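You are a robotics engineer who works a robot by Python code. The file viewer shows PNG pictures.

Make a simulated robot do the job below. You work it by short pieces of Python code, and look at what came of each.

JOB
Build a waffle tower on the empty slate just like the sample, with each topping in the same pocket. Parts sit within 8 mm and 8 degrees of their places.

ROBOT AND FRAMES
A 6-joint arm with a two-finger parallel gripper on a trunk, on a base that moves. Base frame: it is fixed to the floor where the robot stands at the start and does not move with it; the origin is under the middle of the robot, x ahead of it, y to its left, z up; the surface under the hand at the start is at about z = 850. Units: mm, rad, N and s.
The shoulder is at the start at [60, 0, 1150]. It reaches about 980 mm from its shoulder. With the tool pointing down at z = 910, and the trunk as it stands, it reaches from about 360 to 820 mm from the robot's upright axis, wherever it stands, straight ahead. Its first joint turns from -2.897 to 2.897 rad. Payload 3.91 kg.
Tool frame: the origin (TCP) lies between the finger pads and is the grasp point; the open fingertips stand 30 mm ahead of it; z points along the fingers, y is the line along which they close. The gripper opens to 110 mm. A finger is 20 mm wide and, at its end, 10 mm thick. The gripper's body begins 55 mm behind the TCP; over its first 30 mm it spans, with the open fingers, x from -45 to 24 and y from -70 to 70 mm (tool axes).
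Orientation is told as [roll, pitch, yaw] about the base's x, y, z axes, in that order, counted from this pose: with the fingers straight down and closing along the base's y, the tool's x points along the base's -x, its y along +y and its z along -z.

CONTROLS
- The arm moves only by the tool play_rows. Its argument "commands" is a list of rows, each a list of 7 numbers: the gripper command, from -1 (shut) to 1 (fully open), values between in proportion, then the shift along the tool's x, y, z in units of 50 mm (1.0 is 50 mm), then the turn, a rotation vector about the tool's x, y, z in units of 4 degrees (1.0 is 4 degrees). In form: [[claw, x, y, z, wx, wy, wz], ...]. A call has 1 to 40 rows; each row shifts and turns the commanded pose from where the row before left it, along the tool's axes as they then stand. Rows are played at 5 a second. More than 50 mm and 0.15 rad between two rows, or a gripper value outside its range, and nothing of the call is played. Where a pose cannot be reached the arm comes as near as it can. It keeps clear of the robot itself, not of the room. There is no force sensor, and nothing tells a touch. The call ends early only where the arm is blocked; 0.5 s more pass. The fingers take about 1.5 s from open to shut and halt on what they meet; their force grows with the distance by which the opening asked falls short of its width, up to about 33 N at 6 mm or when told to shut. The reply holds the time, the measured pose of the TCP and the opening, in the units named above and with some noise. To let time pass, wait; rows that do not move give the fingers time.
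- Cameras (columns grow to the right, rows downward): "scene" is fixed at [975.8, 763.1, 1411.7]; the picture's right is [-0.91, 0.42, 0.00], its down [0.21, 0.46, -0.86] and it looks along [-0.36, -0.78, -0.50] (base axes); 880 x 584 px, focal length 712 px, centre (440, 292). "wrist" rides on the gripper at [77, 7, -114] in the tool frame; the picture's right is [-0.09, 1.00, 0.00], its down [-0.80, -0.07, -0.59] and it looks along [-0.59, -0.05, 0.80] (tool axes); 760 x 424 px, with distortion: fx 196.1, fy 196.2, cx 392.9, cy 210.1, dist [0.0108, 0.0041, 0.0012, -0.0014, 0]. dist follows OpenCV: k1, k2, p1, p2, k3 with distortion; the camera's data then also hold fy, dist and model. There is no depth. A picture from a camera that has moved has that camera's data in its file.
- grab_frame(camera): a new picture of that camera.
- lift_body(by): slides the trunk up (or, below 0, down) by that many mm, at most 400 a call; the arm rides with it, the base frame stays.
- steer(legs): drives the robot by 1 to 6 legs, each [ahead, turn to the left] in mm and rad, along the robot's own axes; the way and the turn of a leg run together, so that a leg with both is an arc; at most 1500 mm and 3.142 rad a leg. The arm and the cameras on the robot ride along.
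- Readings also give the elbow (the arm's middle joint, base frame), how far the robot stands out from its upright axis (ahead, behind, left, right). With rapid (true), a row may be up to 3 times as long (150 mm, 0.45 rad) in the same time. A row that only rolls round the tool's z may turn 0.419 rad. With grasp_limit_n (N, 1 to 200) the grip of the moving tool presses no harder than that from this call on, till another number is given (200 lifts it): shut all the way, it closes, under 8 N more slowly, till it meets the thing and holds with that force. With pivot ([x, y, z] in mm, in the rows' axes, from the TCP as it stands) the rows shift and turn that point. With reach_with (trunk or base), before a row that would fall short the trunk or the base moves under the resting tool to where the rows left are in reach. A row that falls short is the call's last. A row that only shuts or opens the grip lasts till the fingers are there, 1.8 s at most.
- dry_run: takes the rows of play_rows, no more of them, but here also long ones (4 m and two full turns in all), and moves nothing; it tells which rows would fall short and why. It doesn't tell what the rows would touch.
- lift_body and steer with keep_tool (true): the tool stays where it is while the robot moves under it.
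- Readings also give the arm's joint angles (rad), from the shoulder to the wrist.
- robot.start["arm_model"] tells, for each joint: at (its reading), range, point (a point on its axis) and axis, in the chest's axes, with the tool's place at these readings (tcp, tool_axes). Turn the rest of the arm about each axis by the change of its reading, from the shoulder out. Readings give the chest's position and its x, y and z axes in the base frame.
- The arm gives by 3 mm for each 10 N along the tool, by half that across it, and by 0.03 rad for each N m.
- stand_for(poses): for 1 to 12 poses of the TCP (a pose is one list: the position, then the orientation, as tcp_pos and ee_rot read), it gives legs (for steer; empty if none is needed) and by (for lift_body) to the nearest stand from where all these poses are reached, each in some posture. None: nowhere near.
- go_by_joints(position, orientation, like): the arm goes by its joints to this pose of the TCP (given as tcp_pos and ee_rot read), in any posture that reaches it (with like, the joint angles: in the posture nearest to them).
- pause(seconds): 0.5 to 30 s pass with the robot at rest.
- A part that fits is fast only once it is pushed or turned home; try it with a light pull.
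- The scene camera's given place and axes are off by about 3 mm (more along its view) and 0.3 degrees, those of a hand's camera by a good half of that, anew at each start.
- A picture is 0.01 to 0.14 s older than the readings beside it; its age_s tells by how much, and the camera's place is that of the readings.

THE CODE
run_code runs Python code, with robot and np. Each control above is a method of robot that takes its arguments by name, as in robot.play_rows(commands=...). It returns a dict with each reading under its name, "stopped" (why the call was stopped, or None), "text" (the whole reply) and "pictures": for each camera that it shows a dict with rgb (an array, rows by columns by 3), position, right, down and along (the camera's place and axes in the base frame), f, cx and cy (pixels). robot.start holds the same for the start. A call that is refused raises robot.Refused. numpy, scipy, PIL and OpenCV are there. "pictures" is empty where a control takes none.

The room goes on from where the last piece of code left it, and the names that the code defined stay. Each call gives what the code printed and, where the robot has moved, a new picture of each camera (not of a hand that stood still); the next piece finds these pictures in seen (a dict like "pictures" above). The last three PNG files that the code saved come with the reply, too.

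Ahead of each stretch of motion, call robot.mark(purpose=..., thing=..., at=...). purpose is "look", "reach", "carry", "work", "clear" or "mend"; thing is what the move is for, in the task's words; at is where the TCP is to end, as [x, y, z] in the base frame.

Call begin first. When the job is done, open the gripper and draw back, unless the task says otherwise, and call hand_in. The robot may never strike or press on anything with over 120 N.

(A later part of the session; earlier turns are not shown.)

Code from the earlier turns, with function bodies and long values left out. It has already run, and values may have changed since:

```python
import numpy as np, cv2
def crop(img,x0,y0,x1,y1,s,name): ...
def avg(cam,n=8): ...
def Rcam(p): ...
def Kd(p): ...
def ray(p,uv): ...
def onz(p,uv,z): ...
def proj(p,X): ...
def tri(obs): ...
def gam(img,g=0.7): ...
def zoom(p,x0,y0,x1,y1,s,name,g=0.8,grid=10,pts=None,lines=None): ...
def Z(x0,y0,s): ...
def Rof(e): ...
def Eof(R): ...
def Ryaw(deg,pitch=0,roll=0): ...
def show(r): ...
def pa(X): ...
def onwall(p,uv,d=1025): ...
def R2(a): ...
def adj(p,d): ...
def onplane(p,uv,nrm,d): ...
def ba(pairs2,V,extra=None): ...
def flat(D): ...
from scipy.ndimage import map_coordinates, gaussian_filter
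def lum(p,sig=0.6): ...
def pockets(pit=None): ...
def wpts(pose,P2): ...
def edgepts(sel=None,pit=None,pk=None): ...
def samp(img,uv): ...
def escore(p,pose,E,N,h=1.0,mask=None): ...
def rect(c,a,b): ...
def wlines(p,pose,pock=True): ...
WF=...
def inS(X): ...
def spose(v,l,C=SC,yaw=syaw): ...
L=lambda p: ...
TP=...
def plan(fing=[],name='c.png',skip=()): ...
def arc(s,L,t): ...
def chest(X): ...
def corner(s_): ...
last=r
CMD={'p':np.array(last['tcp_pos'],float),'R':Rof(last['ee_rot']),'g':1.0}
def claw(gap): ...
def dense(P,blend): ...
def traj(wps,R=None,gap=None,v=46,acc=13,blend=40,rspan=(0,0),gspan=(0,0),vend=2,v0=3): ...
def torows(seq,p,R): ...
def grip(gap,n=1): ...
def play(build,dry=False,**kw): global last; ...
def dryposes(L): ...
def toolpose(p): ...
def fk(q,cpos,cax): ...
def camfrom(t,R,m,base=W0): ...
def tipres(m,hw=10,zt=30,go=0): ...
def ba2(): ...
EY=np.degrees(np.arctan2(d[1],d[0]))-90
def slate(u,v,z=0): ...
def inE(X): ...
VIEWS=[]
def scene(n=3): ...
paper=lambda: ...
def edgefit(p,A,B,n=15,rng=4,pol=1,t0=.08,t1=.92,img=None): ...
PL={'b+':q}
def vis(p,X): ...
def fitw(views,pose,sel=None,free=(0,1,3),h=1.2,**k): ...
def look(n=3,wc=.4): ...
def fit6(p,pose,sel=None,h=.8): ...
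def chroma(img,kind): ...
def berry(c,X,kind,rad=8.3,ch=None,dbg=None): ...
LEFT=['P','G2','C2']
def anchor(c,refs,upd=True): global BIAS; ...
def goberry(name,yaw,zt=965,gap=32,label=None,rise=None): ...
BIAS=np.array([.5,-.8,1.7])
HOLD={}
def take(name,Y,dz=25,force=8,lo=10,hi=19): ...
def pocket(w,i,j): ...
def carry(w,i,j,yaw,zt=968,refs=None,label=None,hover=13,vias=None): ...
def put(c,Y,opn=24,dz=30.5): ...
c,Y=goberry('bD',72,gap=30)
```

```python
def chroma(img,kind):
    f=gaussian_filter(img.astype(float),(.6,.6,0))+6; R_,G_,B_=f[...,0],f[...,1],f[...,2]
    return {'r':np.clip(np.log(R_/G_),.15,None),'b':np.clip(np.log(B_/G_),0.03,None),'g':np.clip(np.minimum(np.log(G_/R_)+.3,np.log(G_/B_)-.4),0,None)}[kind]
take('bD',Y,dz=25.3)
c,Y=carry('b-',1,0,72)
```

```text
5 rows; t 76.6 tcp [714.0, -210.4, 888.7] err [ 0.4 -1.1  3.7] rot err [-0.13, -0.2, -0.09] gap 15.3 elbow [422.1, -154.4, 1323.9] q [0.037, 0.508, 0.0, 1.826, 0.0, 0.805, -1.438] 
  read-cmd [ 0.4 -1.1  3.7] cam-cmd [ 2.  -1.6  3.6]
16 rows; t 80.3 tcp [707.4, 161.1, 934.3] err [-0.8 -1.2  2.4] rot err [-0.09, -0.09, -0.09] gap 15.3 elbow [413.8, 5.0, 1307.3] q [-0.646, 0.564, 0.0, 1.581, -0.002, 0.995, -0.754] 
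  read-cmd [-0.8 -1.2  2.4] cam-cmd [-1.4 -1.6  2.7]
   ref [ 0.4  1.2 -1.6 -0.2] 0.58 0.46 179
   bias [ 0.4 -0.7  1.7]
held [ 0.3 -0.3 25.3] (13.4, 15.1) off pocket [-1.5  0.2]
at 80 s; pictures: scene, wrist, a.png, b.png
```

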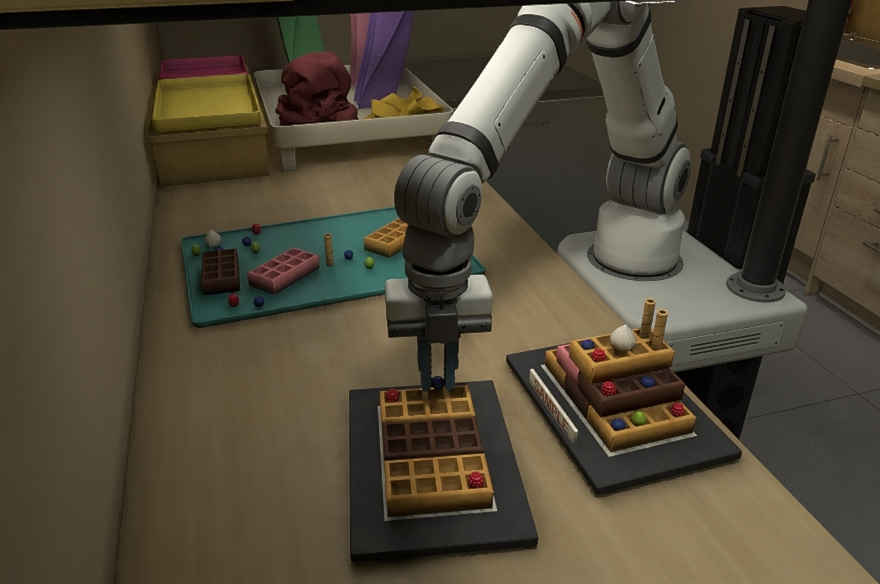

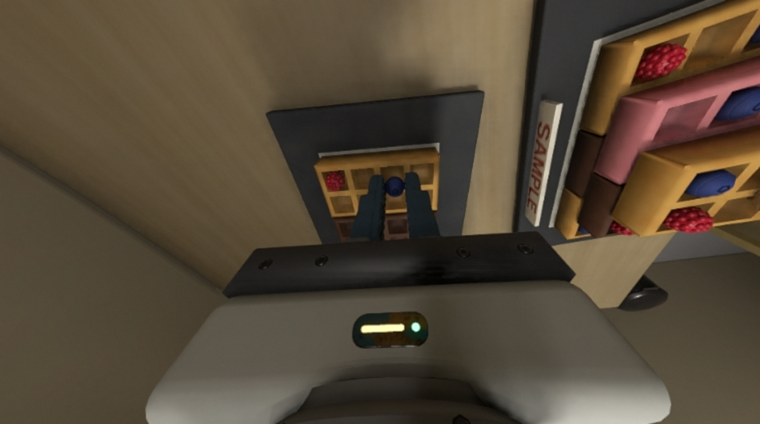

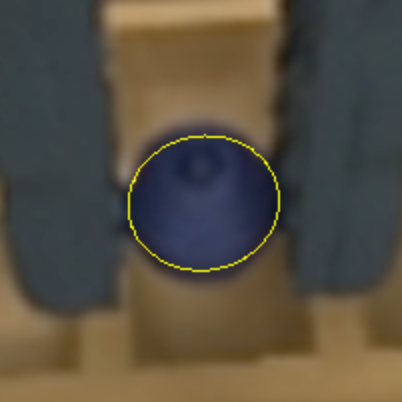

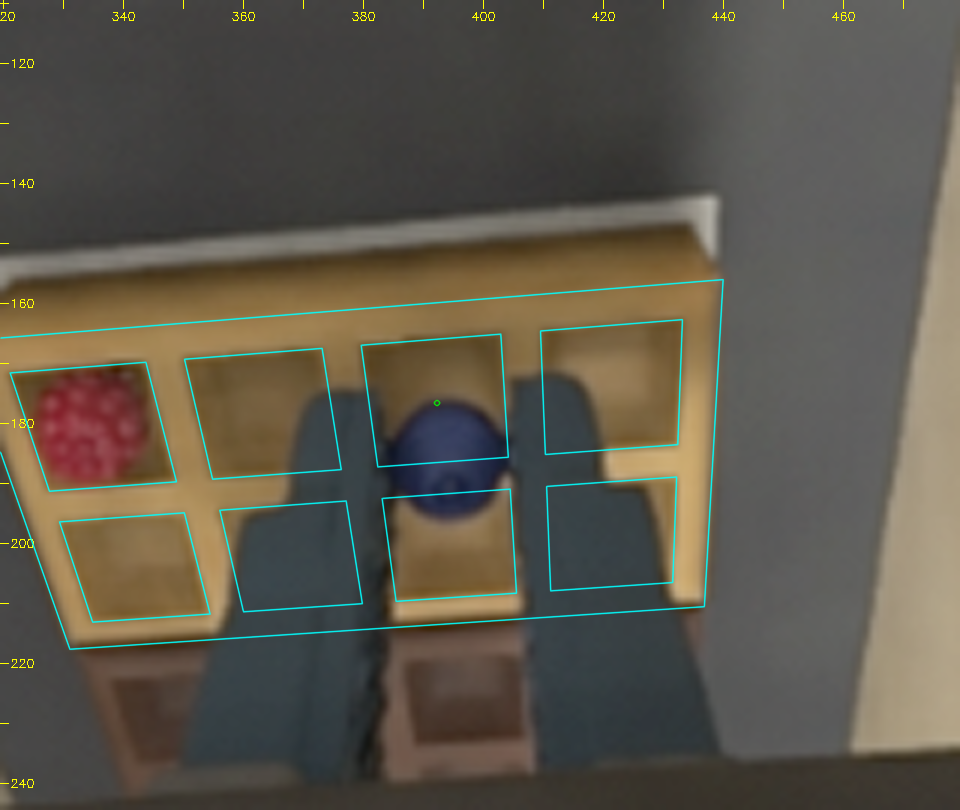

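```python
def goberry(name,yaw,zt=968,gap=30,label=None,rise=16,rend=55,b2=42):
    X=TP[name]; robot.mark(purpose='reach',thing=label or {'r':'raspberry','b':'blueberry','g':'green grape'}[name[0]],at=[X[0],X[1],X[2]+25])
    up=zt-CMD['p'][2]
    play(lambda:traj([np.r_[CMD['p'][:2],zt],np.r_[X[:2],zt]-BIAS,X+[0,0,40]-BIAS],Ryaw(yaw),gap=gap,blend=[min(45,up-rise),b2],rspan=(25,rend),gspan=(30,80)))
    c=anchor(look(),[WF[k] for k in LEFT]); Y,sz=berry(c,X,name[0],dbg='a.png'); print(name,Y,Y-X,sz)
    assert np.linalg.norm(Y-X)<5
    return c,Y
put(c,Y)
c,Y=goberry('bE',0)
```

```text
5 rows; t 81.5 tcp [709.3, 161.7, 922.8] err [-0.4 -0.4  3.2] rot err [-0.09, -0.09, -0.09] gap 24.3 elbow [421.6, 6.2, 1303.7] q [-0.644, 0.579, 0.0, 1.585, -0.002, 0.976, -0.756] 
  read-cmd [-0.4 -0.4  3.2] cam-cmd [ 0.1 -0.6  4.4]
placed off [-1.  -1.9] (13.2, 13.5)
18 rows; t 85.5 tcp [677.0, -273.2, 901.6] err [1.4 0.4 1.1] rot err [-0.0, 0.06, 0.23] gap 30.2 elbow [398.6, -180.0, 1331.5] q [0.176, 0.449, 0.0, 1.881, -0.002, 0.815, -0.323] 
  read-cmd [1.4 0.4 1.1] cam-cmd [1.1 0.7 1.4]
   ref [ 0.5  0.2  0.2 -0.2] 0.75 0.62 135
   bias [1.3 0.3 1.6]
bE [ 675.6 -274.2  862.2] [-0.4  0.1  0. ] (12.9, 13.8)
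at 86 s; pictures: scene, wrist, c.png, a.png
```

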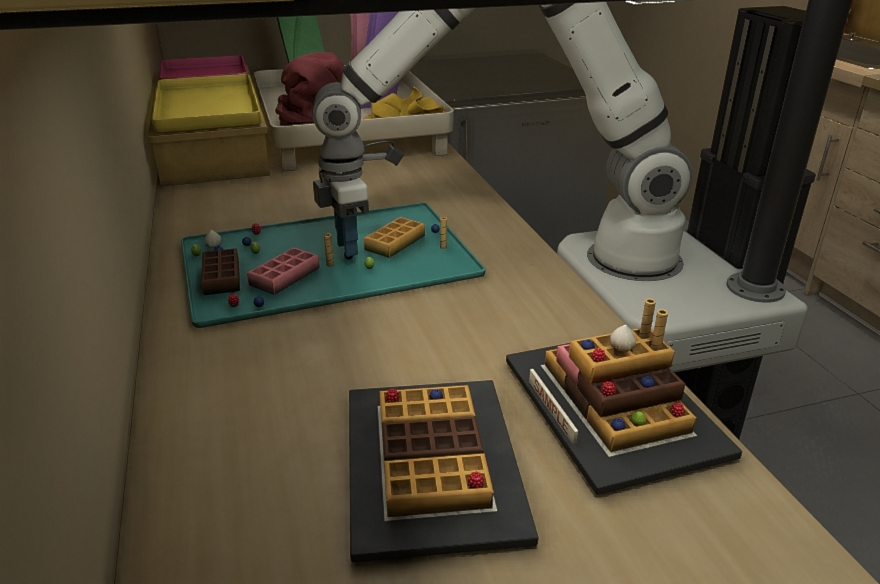

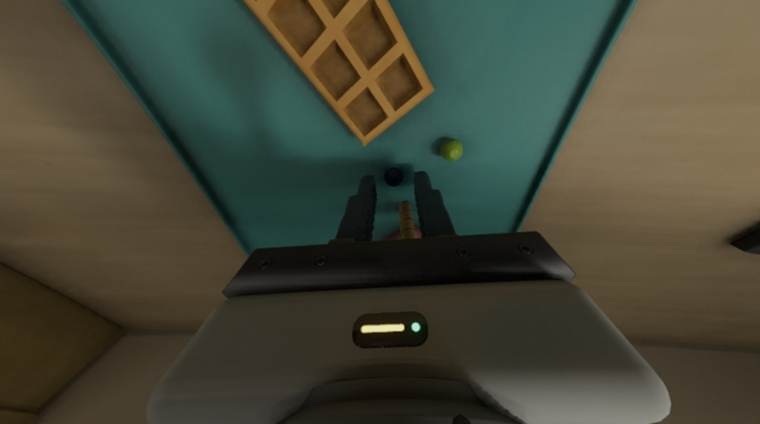

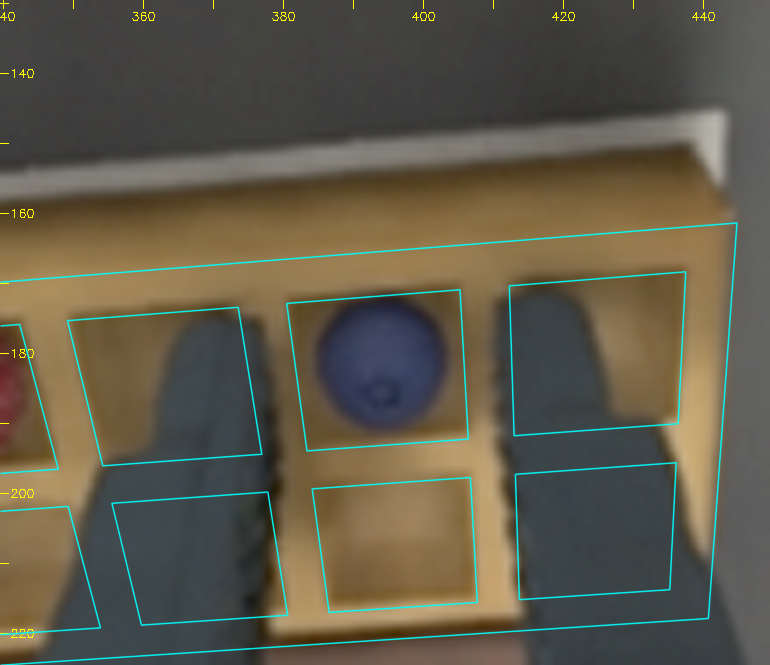

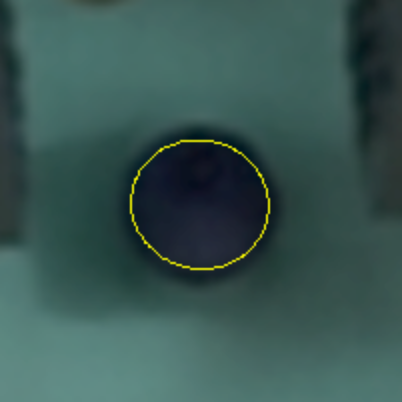

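```python
take('bE',Y,dz=25.3)
c,Y=carry('b+',3,1,-18,refs=['b+','b0'])
put(c,Y)
c,Y=goberry('gC',-18)
```

```text
5 rows; t 88.1 tcp [676.1, -275.4, 886.9] err [ 1.8 -1.   1. ] rot err [-0.0, 0.11, 0.23] gap 15.3 elbow [404.6, -184.3, 1330.3] q [0.178, 0.469, 0.0, 1.894, -0.002, 0.782, -0.326] 
  read-cmd [ 1.8 -1.   1. ] cam-cmd [1.4 0.4 3.3]
20 rows; t 92.6 tcp [800.7, 280.9, 935.1] err [0.4 0.7 2.2] rot err [0.11, 0.15, 0.3] gap 15.3 elbow [493.4, 76.8, 1192.2] q [-0.728, 0.958, 0.0, 0.846, 0.003, 1.339, 0.892] 
  read-cmd [0.4 0.7 2.2] cam-cmd [-0.6 -1.   3.4]
   ref [-0.5  0.4 -1.2 -0.1] 0.74 0.89 161
   ref [-0.5  0.  -0.9  0.1] 0.72 1.0 177
   bias [0.  0.3 1.4]
held [ 2.5  0.6 25.3] (8.5, 11.4) off pocket [-3.6  1.4]
5 rows; t 93.8 tcp [803.8, 278.8, 922.9] err [-0.1 -0.   3. ] rot err [0.09, 0.27, 0.3] gap 24.0 elbow [496.5, 76.8, 1180.3] q [-0.723, 0.976, 0.0, 0.846, 0.003, 1.321, 0.887] 
  read-cmd [-0.1 -0.   3. ] cam-cmd [-0.3  0.3  2.3]
placed off [-0.8  0.3] (11.7, 13.0)
19 rows; t 98.1 tcp [656.8, -228.4, 904.9] err [1.4 0.2 1.7] rot err [-0.11, 0.22, -0.05] gap 30.2 elbow [379.6, -161.2, 1346.5] q [0.101, 0.38, 0.0, 1.981, -0.002, 0.787, 0.072] 
  read-cmd [1.4 0.2 1.7] cam-cmd [ 1.5 -1.7  2.7]
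   ref [ 0.4 -0.6  0.9 -0.1] 0.62 1.0 166
   bias [ 1.2 -0.9  2.6]
gC [ 654.7 -228.   864.6] [-0.7  0.3  0. ] (13.2, 13.7)
at 98 s; pictures: scene, wrist, b.png, c.png, a.png
```

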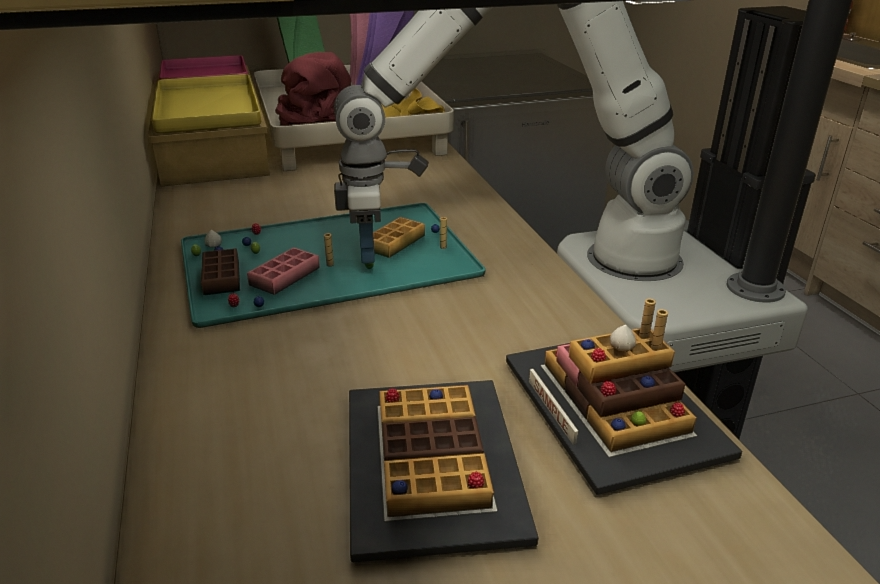

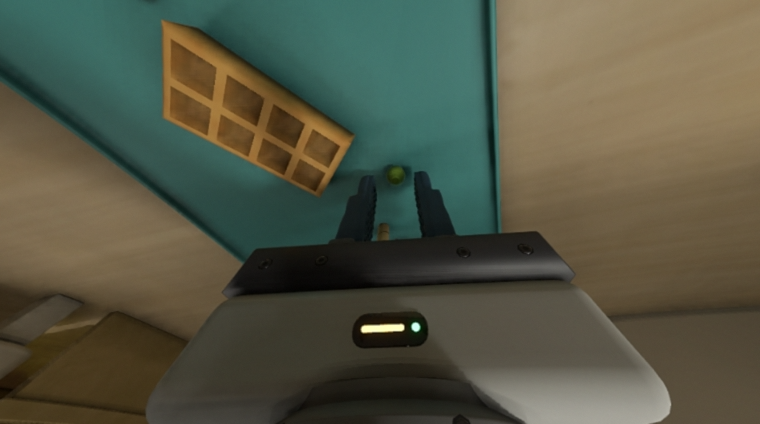

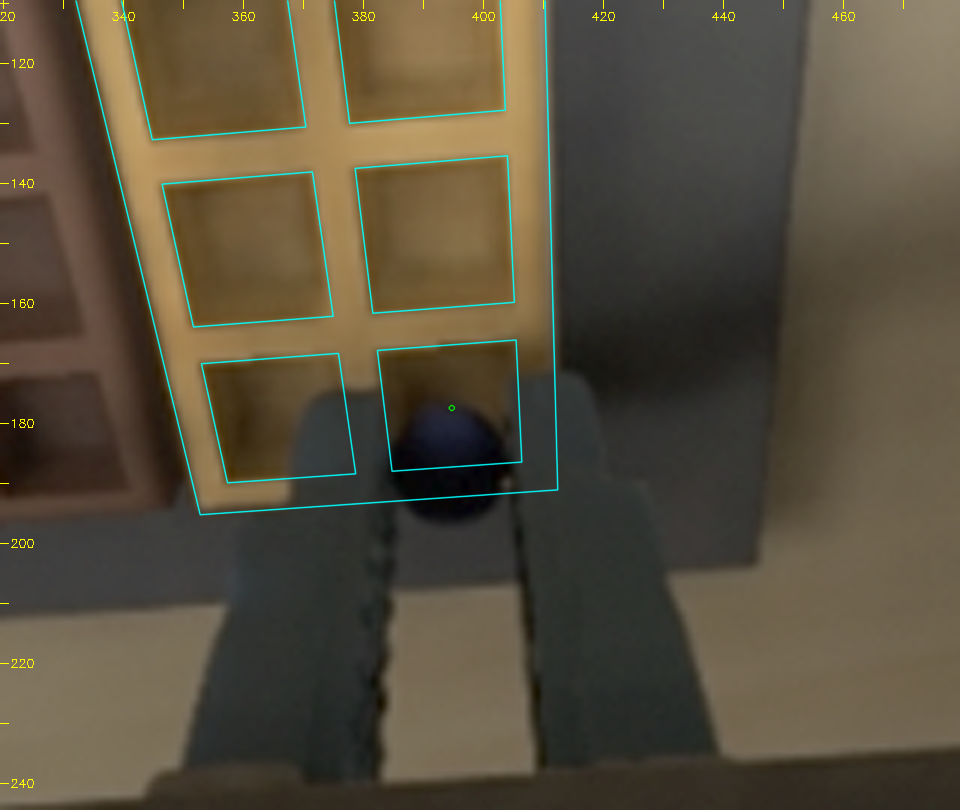

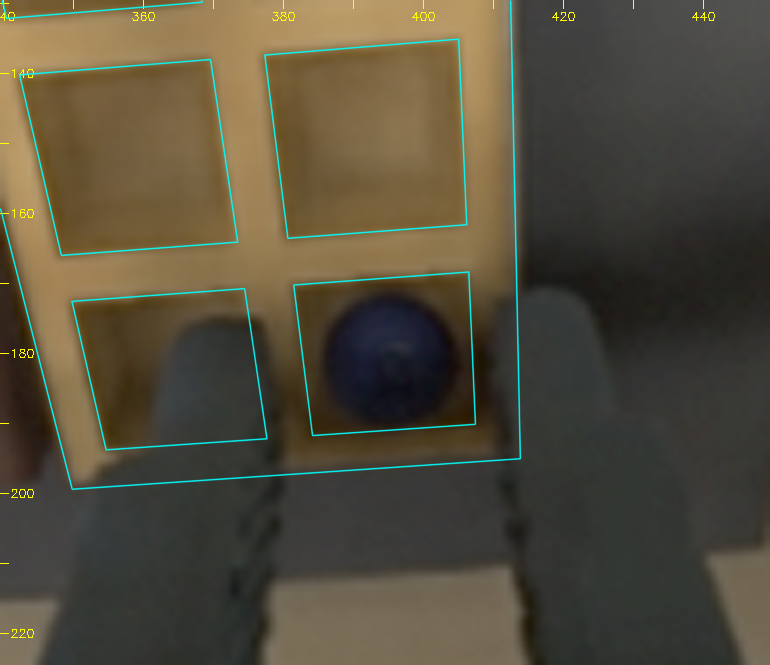

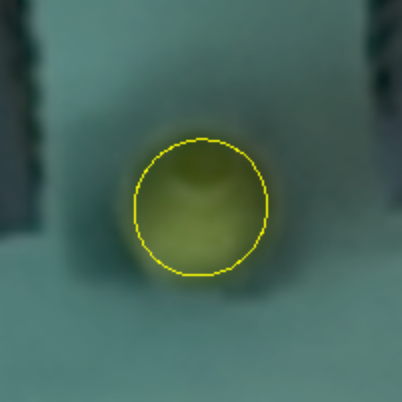

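```python
def heldfix(c,Y):
    h=c['R'].T@(Y-c['t']); h[0]=np.clip(h[0],-.8,1.2); h[1]=0; return c['t']+c['R']@h
take('gC',Y+[.4,-.1,0],dz=25)
c,Y=carry('b+',2,1,-18,refs=['b+','b0'])
put(c,heldfix(c,Y))
g=WF['P']; G=wpts(g,[8,0])[0]
robot.mark(purpose='reach',thing='pink waffle',at=[G[0],G[1],896.5])
BIAS=np.array([1.2,-.4,1.9])
play(lambda:traj([np.r_[CMD['p'][:2],968],np.r_[G[:2],968]-BIAS,np.r_[G[:2],896.5]-BIAS],Ryaw(g[3]),gap=72,blend=[30,40],rspan=(25,55),gspan=(30,120)))
c=look(); q,s_=fitw([c],g,free=(0,1,2,3),h=.8); print(q,s_,c['R'].T@(q[:3]-c['t']))
```

```text
5 rows; t 100.5 tcp [656.0, -227.8, 891.6] err [ 2.1 -0.6  4.7] rot err [-0.16, 0.05, -0.16] gap 15.2 elbow [385.0, -162.1, 1343.4] q [0.096, 0.401, 0.0, 2.004, -0.003, 0.738, 0.077] 
  read-cmd [ 2.1 -0.6  4.7] cam-cmd [ 2.4 -0.3  3.2]
19 rows; t 104.7 tcp [774.8, 290.0, 935.3] err [-1.8  0.9  3.4] rot err [-0.16, 0.05, -0.16] gap 15.2 elbow [475.9, 77.0, 1209.0] q [-0.759, 0.904, 0.0, 0.948, -0.002, 1.293, 0.93] 
  read-cmd [-1.8  0.9  3.4] cam-cmd [-0.9 -0.8  5.4]
   ref [ 0.3  1.1  0.5 -0.1] 0.68 0.69 169
   ref [0.6 0.7 0.2 0.2] 0.69 0.99 186
   bias [0.1 0.5 4. ]
held [ 1.1  0.2 25. ] (12.4, 14.6) off pocket [-2.1  1.8]
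5 rows; t 105.9 tcp [777.7, 287.0, 922.7] err [-1.1 -0.5  5.4] rot err [0.36, -0.18, -0.11] gap 24.5 elbow [479.9, 77.3, 1202.8] q [-0.752, 0.911, 0.0, 0.974, 0.002, 1.251, 0.923] 
  read-cmd [-1.1 -0.5  5.4] cam-cmd [-0.3 -0.6  4.1]
placed off [-0.2 -1.6] (13.8, 15.1)
20 rows; t 110.4 tcp [796.6, -248.6, 897.6] err [1.1 0.6 3. ] rot err [0.14, 0.09, 0.06] gap 71.4 elbow [476.4, -177.6, 1276.9] q [0.077, 0.684, 0.0, 1.477, 0.003, 0.984, -0.796] 
  read-cmd [1.1 0.6 3. ] cam-cmd [ 0.4 -0.1  2.6]
[ 790.  -254.   880.5   32.7] 0.66 [ 8.  -0.5 16.6]
at 110 s; pictures: scene, wrist, a.png, b.png, c.png
```

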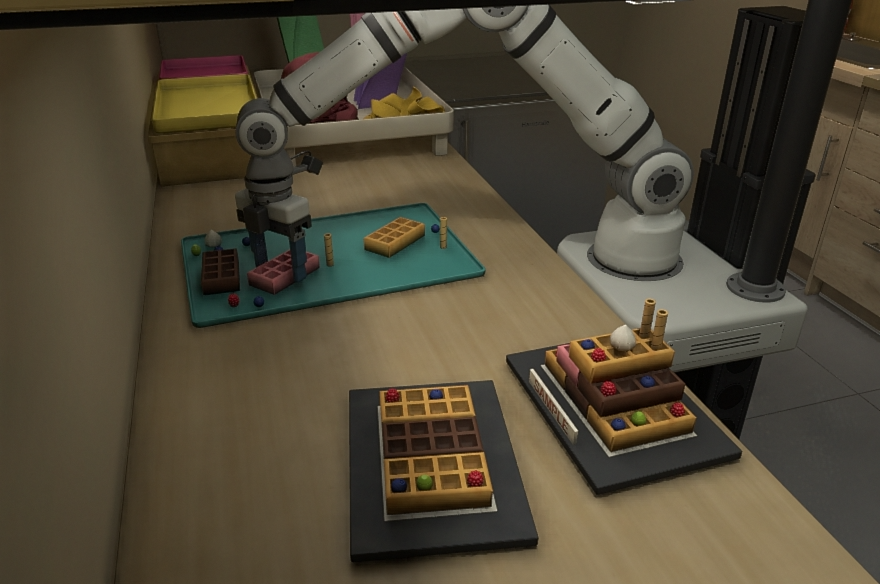

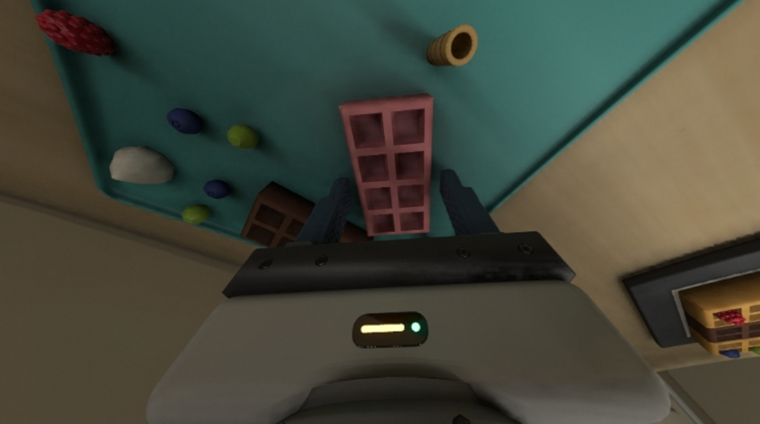

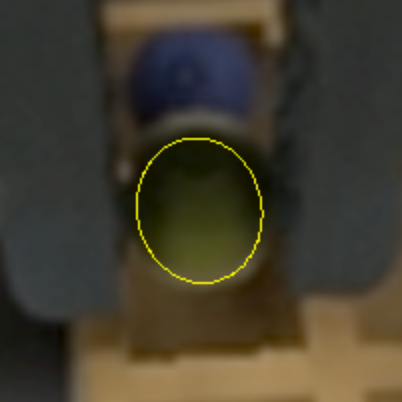

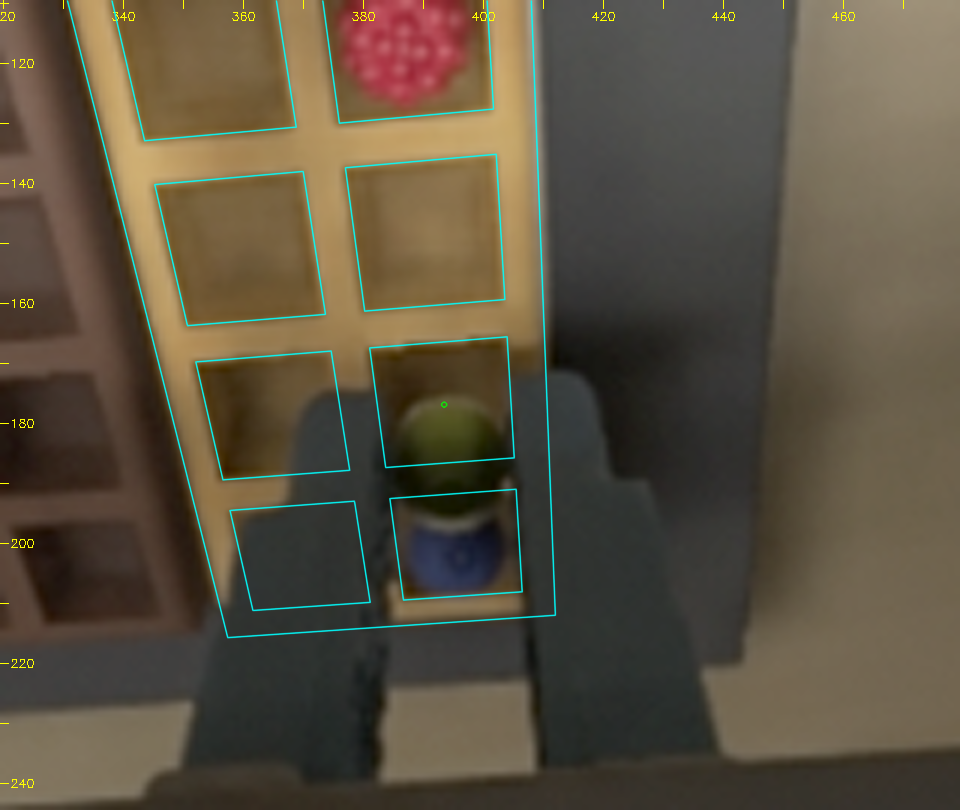

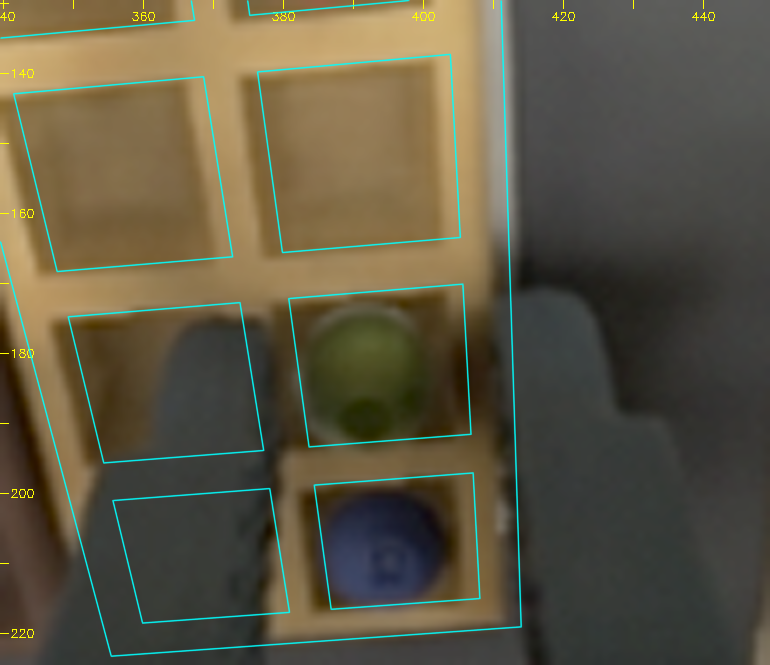

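```python
S=scene()
for k,sel in (('b+',[(0,0),(1,0),(2,0),(3,0),(1,1)]),('b0',None),('b-',[(0,0),(2,0),(0,1),(1,1),(2,1),(3,1)])):
    qq,s_=fitw([S],PL[k],sel=sel); print(k,qq,inE(qq[:3]),s_)
hP=c['R'].T@(q[:3]-c['t'])
play(lambda:grip(0,2),grasp_limit_n=18)
assert 50<last['finger_gap']<58
Z2=890.8+25.3
T=slate(8,-29.4,Z2+hP[2]); BIAS=np.array([.3,0,2.8])
robot.mark(purpose='carry',thing='pink waffle, second layer',at=T.tolist())
play(lambda:traj([np.r_[CMD['p'][:2],985],np.r_[T[:2],985]-BIAS,T+[0,0,17]-BIAS],Ryaw(EY),blend=[45,32],rspan=(55,35)))
c=anchor(look(),[PL['b+']])
q,s_=fitw([c],np.r_[c['t']+c['R']@hP,EY],free=(0,1,2,3),h=.8); print(q,s_,inE(q[:3]),c['R'].T@(q[:3]-c['t']))
zoom(c,280,60,620,260,4,'a.png',g=.7,lines=wlines(c,q)+wlines(c,PL['b+'])+wlines(c,PL['b-'],False))
```

```text
b+ [761.7 278.2 890.8 -18.4] [[ 0.3 56.2]] 0.76
b0 [743.7 223.8 890.8 -18.1] [[-0.1 -1.1]] 0.72
b- [726.1 169.4 890.8 -18.2] [[ -0.1 -58.3]] 0.67
2 rows; t 111.7 tcp [796.9, -249.0, 896.8] err [1.4 0.2 2.2] rot err [0.13, 0.22, 0.06] gap 54.7 elbow [475.3, -175.6, 1276.9] q [0.077, 0.684, 0.0, 1.473, 0.003, 0.988, -0.796] 
18 rows; t 115.8 tcp [742.1, 194.2, 949.5] err [-0.3 -0.2  2.6] rot err [0.2, -0.12, 0.24] gap 54.7 elbow [436.2, 21.9, 1287.0] q [-0.665, 0.654, 0.0, 1.372, 0.002, 1.112, 0.827] 
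  read-cmd [-0.3 -0.2  2.6] cam-cmd [0.1 0.3 4.7]
   ref [ 0.6  3.4 -1.4  0.4] 0.66 0.94 201
   bias [0.5 2.5 2.3]
[734.9 199.7 932.6 -17.7] 0.57 [[ -1.1 -26.8]] [ 8.5  0.1 16.6]
at 116 s; pictures: scene, wrist, a.png
```

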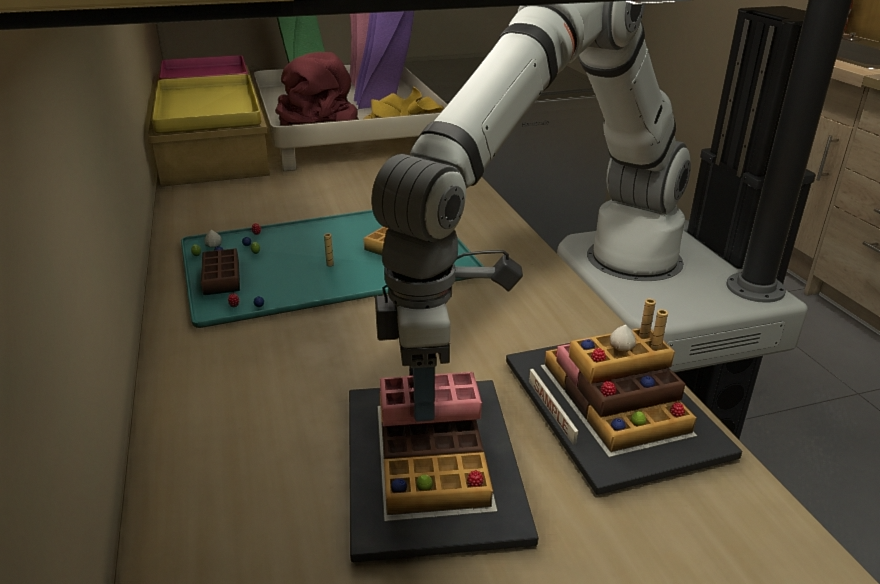

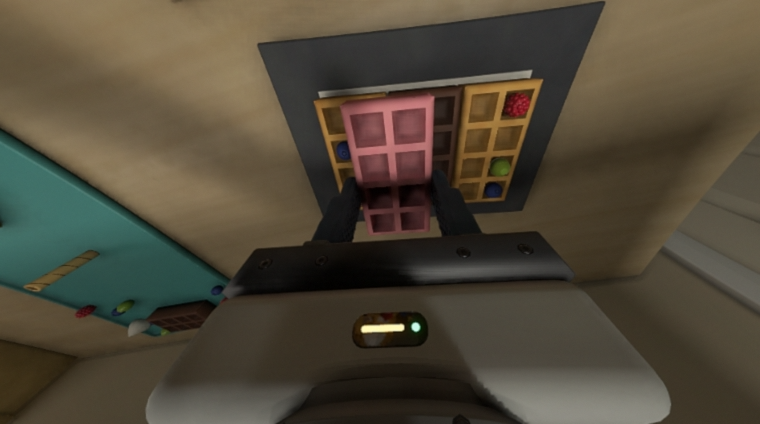

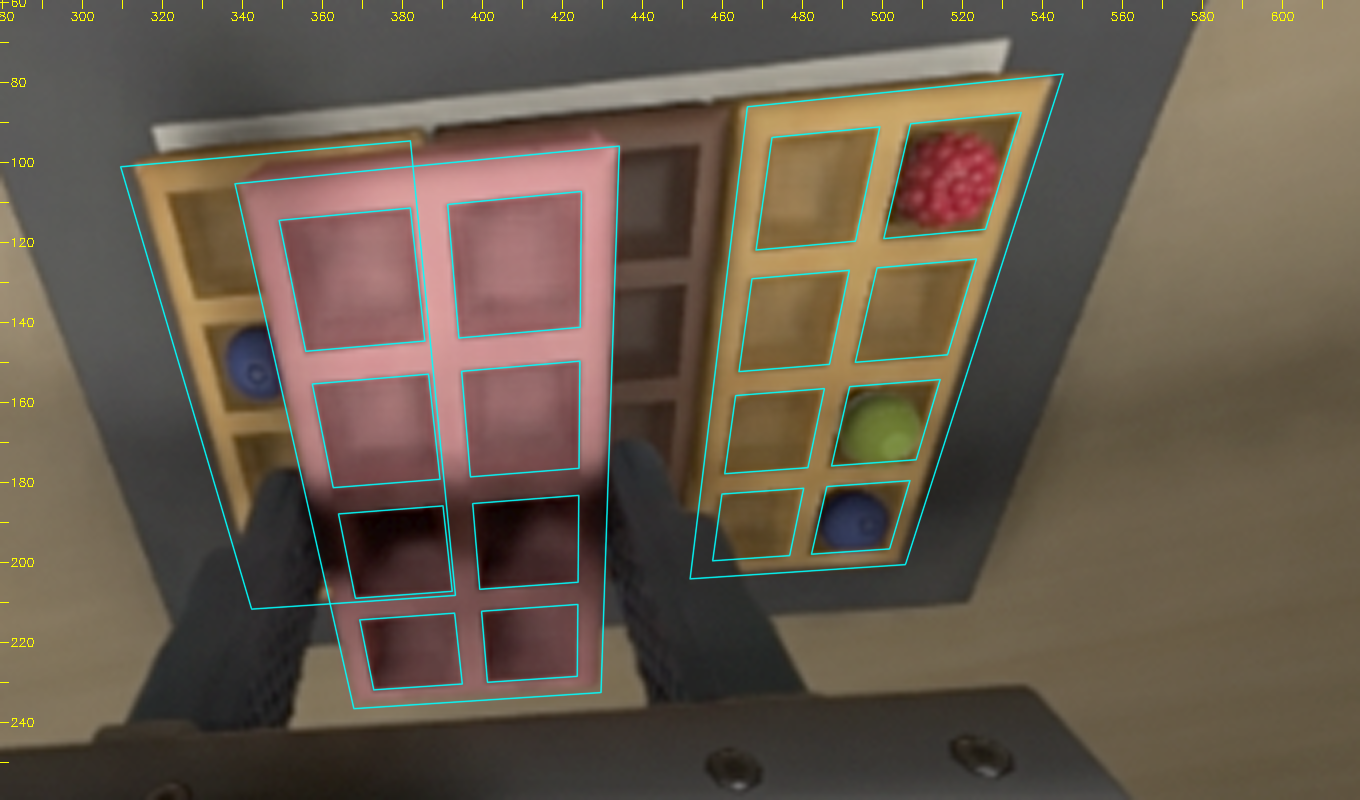

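```python
PL['b+']=np.r_[slate(.3,56.1,890.8),-18.4]
c=anchor(VIEWS[-1],[PL['b+']])
q,s_=fitw([c],np.r_[c['t']+c['R']@hP,EY],free=(0,1,2,3),h=.8); print(q,s_,inE(q[:3]))
d=(slate(0,-29.5)-q[:3])[:2]
play(lambda:traj([np.r_[CMD['p'][:2]+d,CMD['p'][2]-(q[2]-Z2)-.4]],Ryaw(EY-.35),v=9,acc=7)+grip(66,2))
c=anchor(look(),[PL['b+']]); q,s_=fitw([c],np.r_[slate(0,-29.5,Z2),EY],free=(0,1,2,3),h=.8); print(q,s_,inE(q[:3]),c['R'].T@(q[:3]-c['t'])); PL['m-']=q
LEFT=['G2','C2']
g=WF['C2']; BIAS=np.array([1.,-.3,2.])
robot.mark(purpose='reach',thing='second chocolate waffle',at=[g[0],g[1],895])
play(lambda:traj([np.r_[CMD['p'][:2],985],np.r_[g[:2],970]-BIAS,np.r_[g[:2],918]-BIAS],Ryaw(g[3]-90),gap=110,blend=[32,42],rspan=(35,40),gspan=(40,150)))
c=look(); q,s_=fitw([c],g,free=(0,1,2,3),h=.8); print(q,s_,'in tool',c['R'].T@(q[:3]-c['t']))
Yb,sz=berry(c,TP['bA'],'b'); print('bA',Yb,sz,c['R'].T@(Yb-c['t'])); TP['bA']=Yb
zoom(c,250,110,560,240,4,'a.png',g=.55,lines=wlines(c,q))
```

```text
ref [ 0.2  1.3 -1.4  0.1] 0.66 0.93 200
   bias [0.2 1.  2.3]
[734.6 198.1 932.6 -17.7] 0.57 [[ -0.8 -28.4]]
5 rows; t 117.1 tcp [741.6, 193.2, 932.4] err [-1.3  0.1  2.4] rot err [-0.02, -0.05, 0.13] gap 65.7 elbow [444.3, 25.0, 1281.9] q [-0.663, 0.672, 0.0, 1.393, 0.0, 1.075, 0.834] 
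  read-cmd [-1.3  0.1  2.4] cam-cmd [-0.9  0.5  2.5]
   ref [ 0.4  0.5 -1.6  0.2] 0.67 0.88 185
   bias [-0.3  1.   1.2]
[735.  196.8 916.9 -18.2] 0.58 [[ -0.1 -29.4]] [ 8.1  0.3 14.2]
19 rows; t 121.4 tcp [882.7, -295.3, 918.2] err [ 0.8 -1.5  2.2] rot err [-0.03, -0.17, -0.04] gap 109.6 elbow [528.9, -202.0, 1204.0] q [0.113, 0.922, 0.0, 0.965, 0.002, 1.253, -0.093] 
  read-cmd [ 0.8 -1.5  2.2] cam-cmd [ 2.4 -1.3  3. ]
[ 882.6 -292.8  880.8   80.4] 0.6 in tool [ 1.1  1.8 37.6]
bA [ 871.4 -377.1  862.2] (11.7, 15.8) [ -1.8 -83.2  56.1]
at 121 s; pictures: scene, wrist, a.png
```

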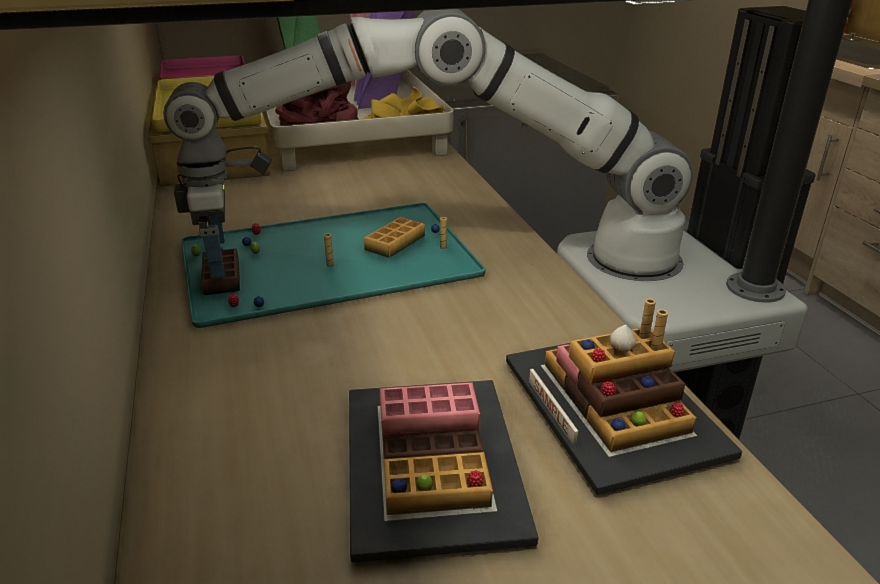

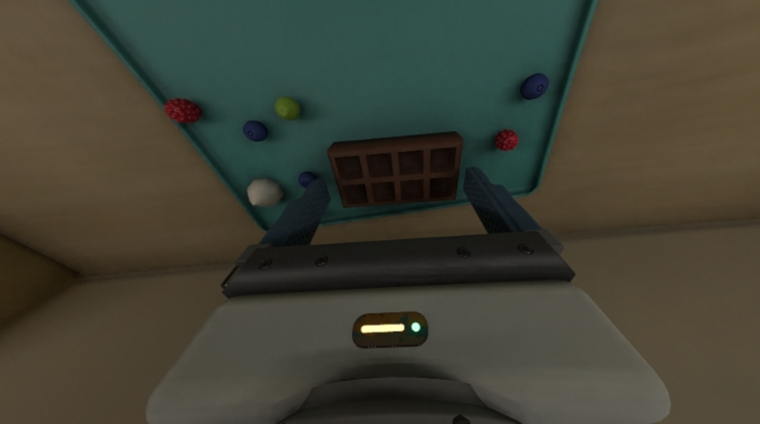

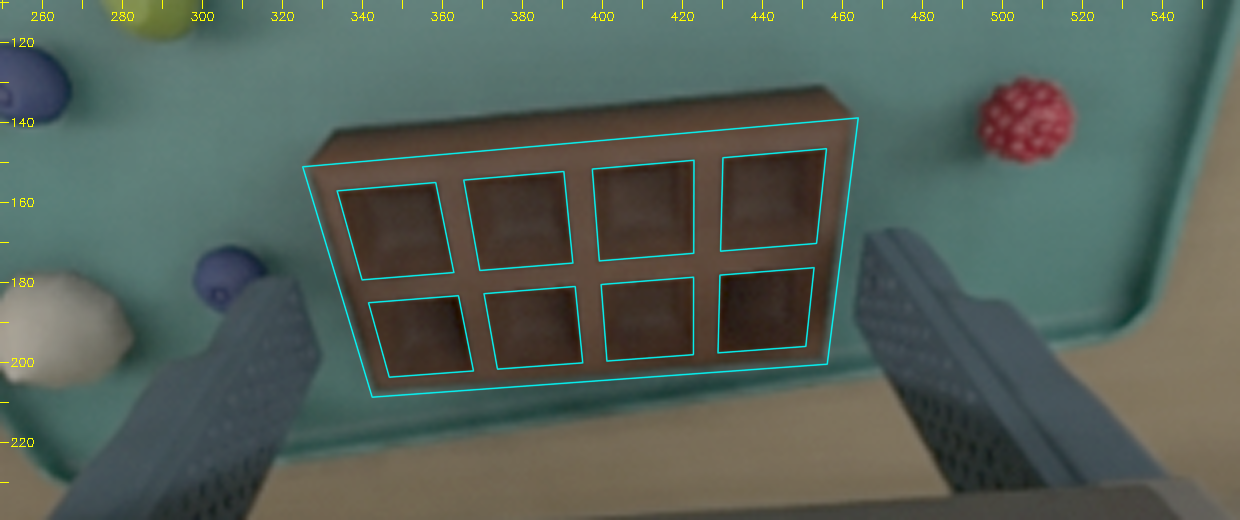

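```python
d=(q[:3]-c['t'])[:2]; z0=CMD['p'][2]
play(lambda:traj([np.r_[CMD['p'][:2]+d,z0-2.5],np.r_[CMD['p'][:2]+d,z0-23]],v=8,acc=4,blend=2,v0=2))
c=look(); q,s_=fitw([c],q,free=(0,1,2,3),h=.8); hC=c['R'].T@(q[:3]-c['t']); print(q,s_,'in tool',hC)
assert hC[2]<17.5
play(lambda:grip(0,3),grasp_limit_n=20)
assert 100<last['finger_gap']<107.5
Z2=916.6; T=slate(0,28.3,Z2+hC[2]); BIAS=np.array([.3,0,2.])
robot.mark(purpose='carry',thing='second chocolate waffle, second layer',at=T.tolist())
play(lambda:traj([np.r_[CMD['p'][:2],985],np.r_[T[:2],1005]-BIAS,T+[0,0,36]-BIAS],Ryaw(EY+90),blend=[45,30],rspan=(55,35)))
c=anchor(look(),[PL['m-']])
q,s_=fitw([c],np.r_[c['t']+c['R']@(hC*[1,0,1]),EY],free=(0,1,2,3),h=.8); print(q,s_,inE(q[:3]),c['R'].T@(q[:3]-c['t']))
zoom(c,280,30,520,260,5,'a.png',g=.65,lines=wlines(c,q)+wlines(c,PL['m-']))
```

```text
5 rows; t 122.8 tcp [882.2, -292.4, 895.3] err [ 0.9 -0.6  2.3] rot err [-0.03, -0.17, -0.04] gap 109.6 elbow [531.5, -200.1, 1199.7] q [0.11, 0.934, 0.0, 1.004, 0.002, 1.201, -0.087] 
  read-cmd [ 0.9 -0.6  2.3] cam-cmd [ 1.1 -0.9  2.8]
[ 882.1 -294.1  881.1   80.4] 0.65 in tool [-0.1 -1.7 14.2]
3 rows; t 123.9 tcp [882.6, -292.4, 895.3] err [ 1.3 -0.6  2.3] rot err [-0.01, -0.06, -0.04] gap 104.4 elbow [534.6, -200.6, 1197.4] q [0.11, 0.935, 0.0, 1.0, 0.002, 1.204, -0.087] 
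20 rows; t 128.4 tcp [751.5, 252.3, 966.0] err [-1.1  0.5  1.2] rot err [-0.15, 0.11, 0.25] gap 104.3 elbow [449.2, 51.6, 1257.6] q [-0.733, 0.75, 0.0, 1.154, -0.002, 1.241, -0.674] 
  read-cmd [-1.1  0.5  1.2] cam-cmd [-1.3 -0.6  2.7]
   ref [ 0.4  0.3 -0.9  0. ] 0.67 1.0 161
   bias [-0.3  0.3  1.2]
[752.2 252.1 952.1 -17.7] 0.59 [[-0.7 28.4]] [-0.1  0.  13.9]
at 128 s; pictures: scene, wrist, a.png
```

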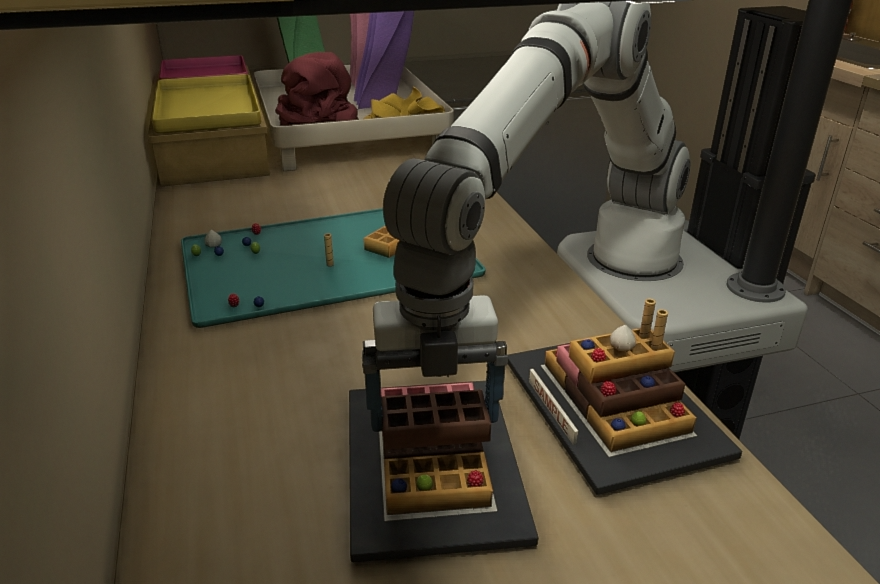

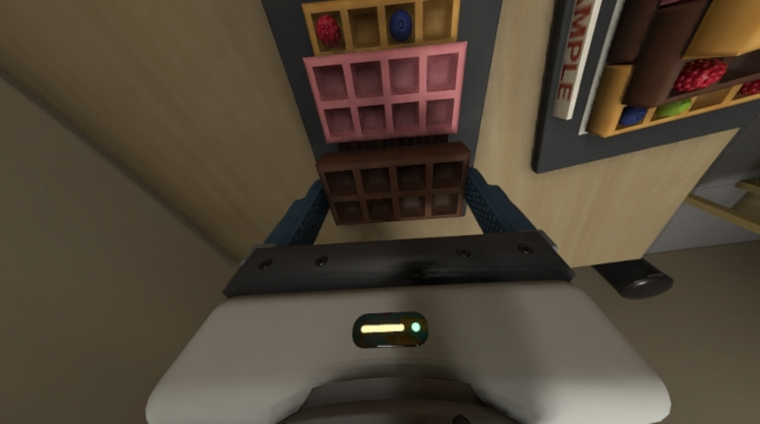

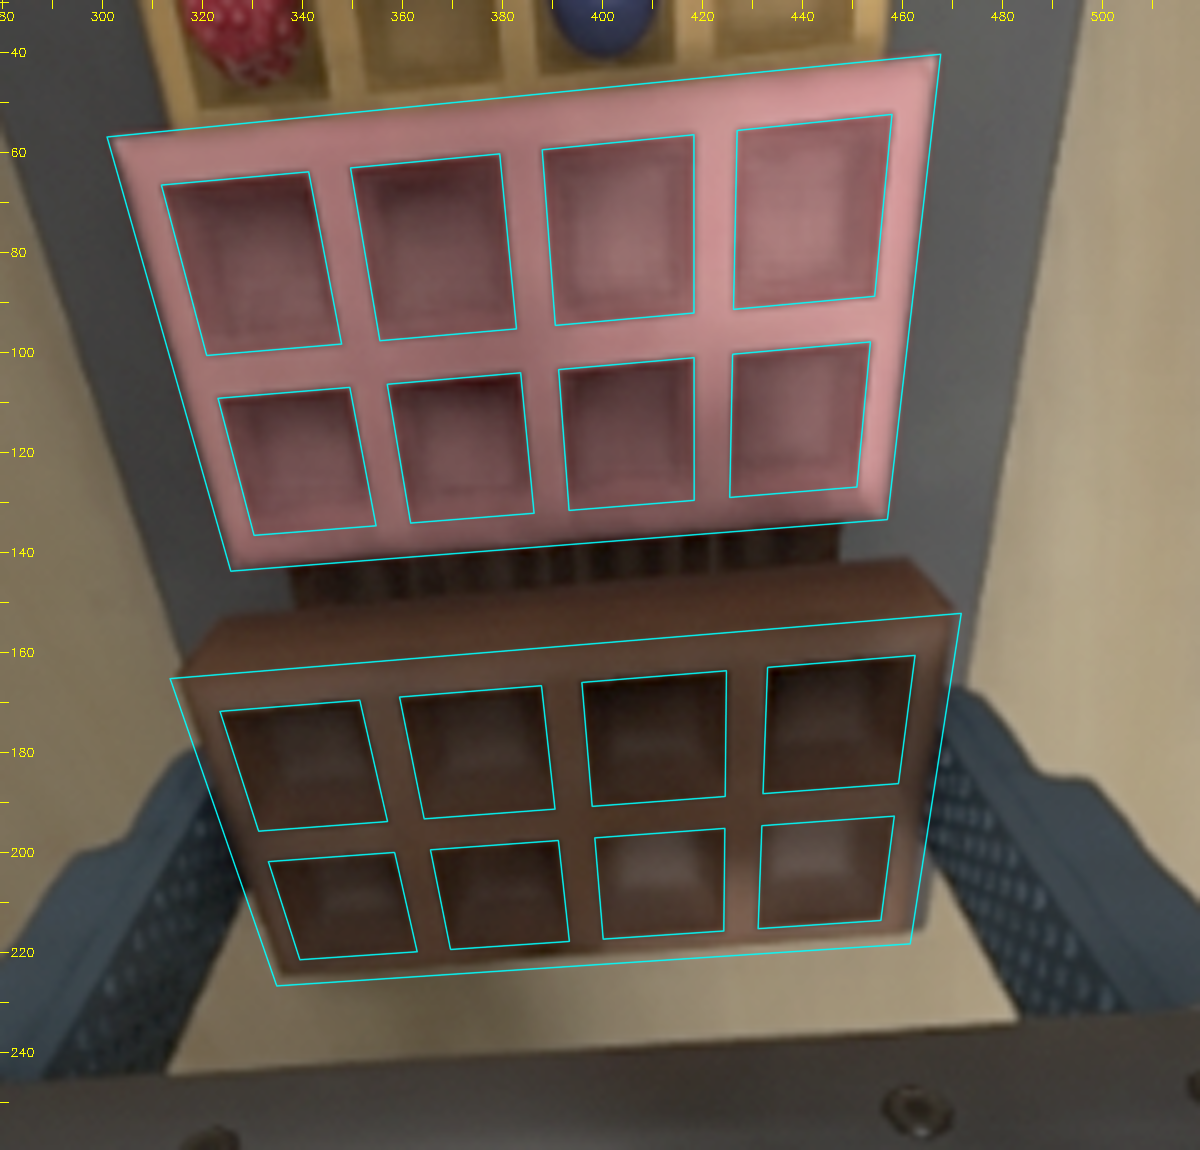

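```python
d=(slate(0,28.3)-q[:3])[:2]; z0=CMD['p'][2]
play(lambda:traj([np.r_[CMD['p'][:2]+d,z0-6],np.r_[CMD['p'][:2]+d,z0-35.2]],Ryaw(EY+90-.4),v=10,acc=6,blend=4,rspan=(0,22))+grip(110,2))
c=anchor(look(),[PL['m-']]); q,s_=fitw([c],np.r_[slate(0,28.3,916.9),EY],free=(0,1,2,3),h=.8); print(q,s_,inE(q[:3]),c['R'].T@(q[:3]-c['t'])); PL['m+']=q
LEFT=['G2']; BIAS=np.array([1.,-.8,2.])
def goberry(name,yaw,zt=985,gap=30,label=None,rise=16,rend=55,b2=42,zt2=968,g0=30):
    X=TP[name]; robot.mark(purpose='reach',thing=label or {'r':'raspberry','b':'blueberry','g':'green grape'}[name[0]],at=[X[0],X[1],X[2]+25])
    up=zt-CMD['p'][2]
    play(lambda:traj([np.r_[CMD['p'][:2],zt],np.r_[X[:2],zt2]-BIAS,X+[0,0,40]-BIAS],Ryaw(yaw),gap=gap,blend=[min(45,up-rise),b2],rspan=(max(25,g0),rend),gspan=(g0,150)),grasp_limit_n=200)
    c=anchor(look(),[WF[k] for k in LEFT]); Y,sz=berry(c,X,name[0],dbg='a.png'); print(name,Y,Y-X,sz)
    assert np.linalg.norm(Y-X)<5
    return c,Y
c,Y=goberry('rB',102,rise=22,g0=45,gap=28)
for k in ('bC','bB','gB','bA','rA'):
    if vis(c,TP[k][None])[0]: print(k,*berry(c,TP[k],k[0]),TP[k])
S=scene()
for k in ('m-','m+'): qq,s_=fitw([S],PL[k]); print(k,qq,inE(qq[:3]),s_)
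```

```text
7 rows; t 130.1 tcp [752.5, 251.1, 932.8] err [-0.7 -0.4  3.2] rot err [0.04, -0.07, 0.19] gap 109.9 elbow [456.9, 54.3, 1248.0] q [-0.73, 0.778, 0.0, 1.199, 0.0, 1.166, -0.67] 
  read-cmd [-0.7 -0.4  3.2] cam-cmd [ 0.4 -3.4  2.7]
   ref [ 1.2  0.6 -0.5 -0. ] 0.73 1.0 127
   bias [ 1.  -0.4  1.7]
[753.9 250.3 917.  -18.3] 0.6 [[ 1.4 27.3]] [ 0.8  0.  14.4]
18 rows; t 134.2 tcp [878.8, -199.2, 904.4] err [-0.7 -0.6  2.2] rot err [0.08, -0.1, -0.07] gap 27.9 elbow [527.9, -156.1, 1224.3] q [-0.023, 0.86, 0.0, 1.119, 0.002, 1.162, -1.902] 
  read-cmd [-0.7 -0.6  2.2] cam-cmd [-0.4 -0.9  3.7]
   bias [ 0.1 -0.8  2.6]
rB [ 880.4 -201.1  864.2] [-0.  -1.7  0. ] (13.6, 15.7)
m- [735.  196.7 916.9 -18.2] [[ -0.  -29.6]] 0.68
m+ [754.  250.7 917.  -18.3] [[ 1.4 27.6]] 0.78
at 134 s; pictures: scene, wrist, a.png
```

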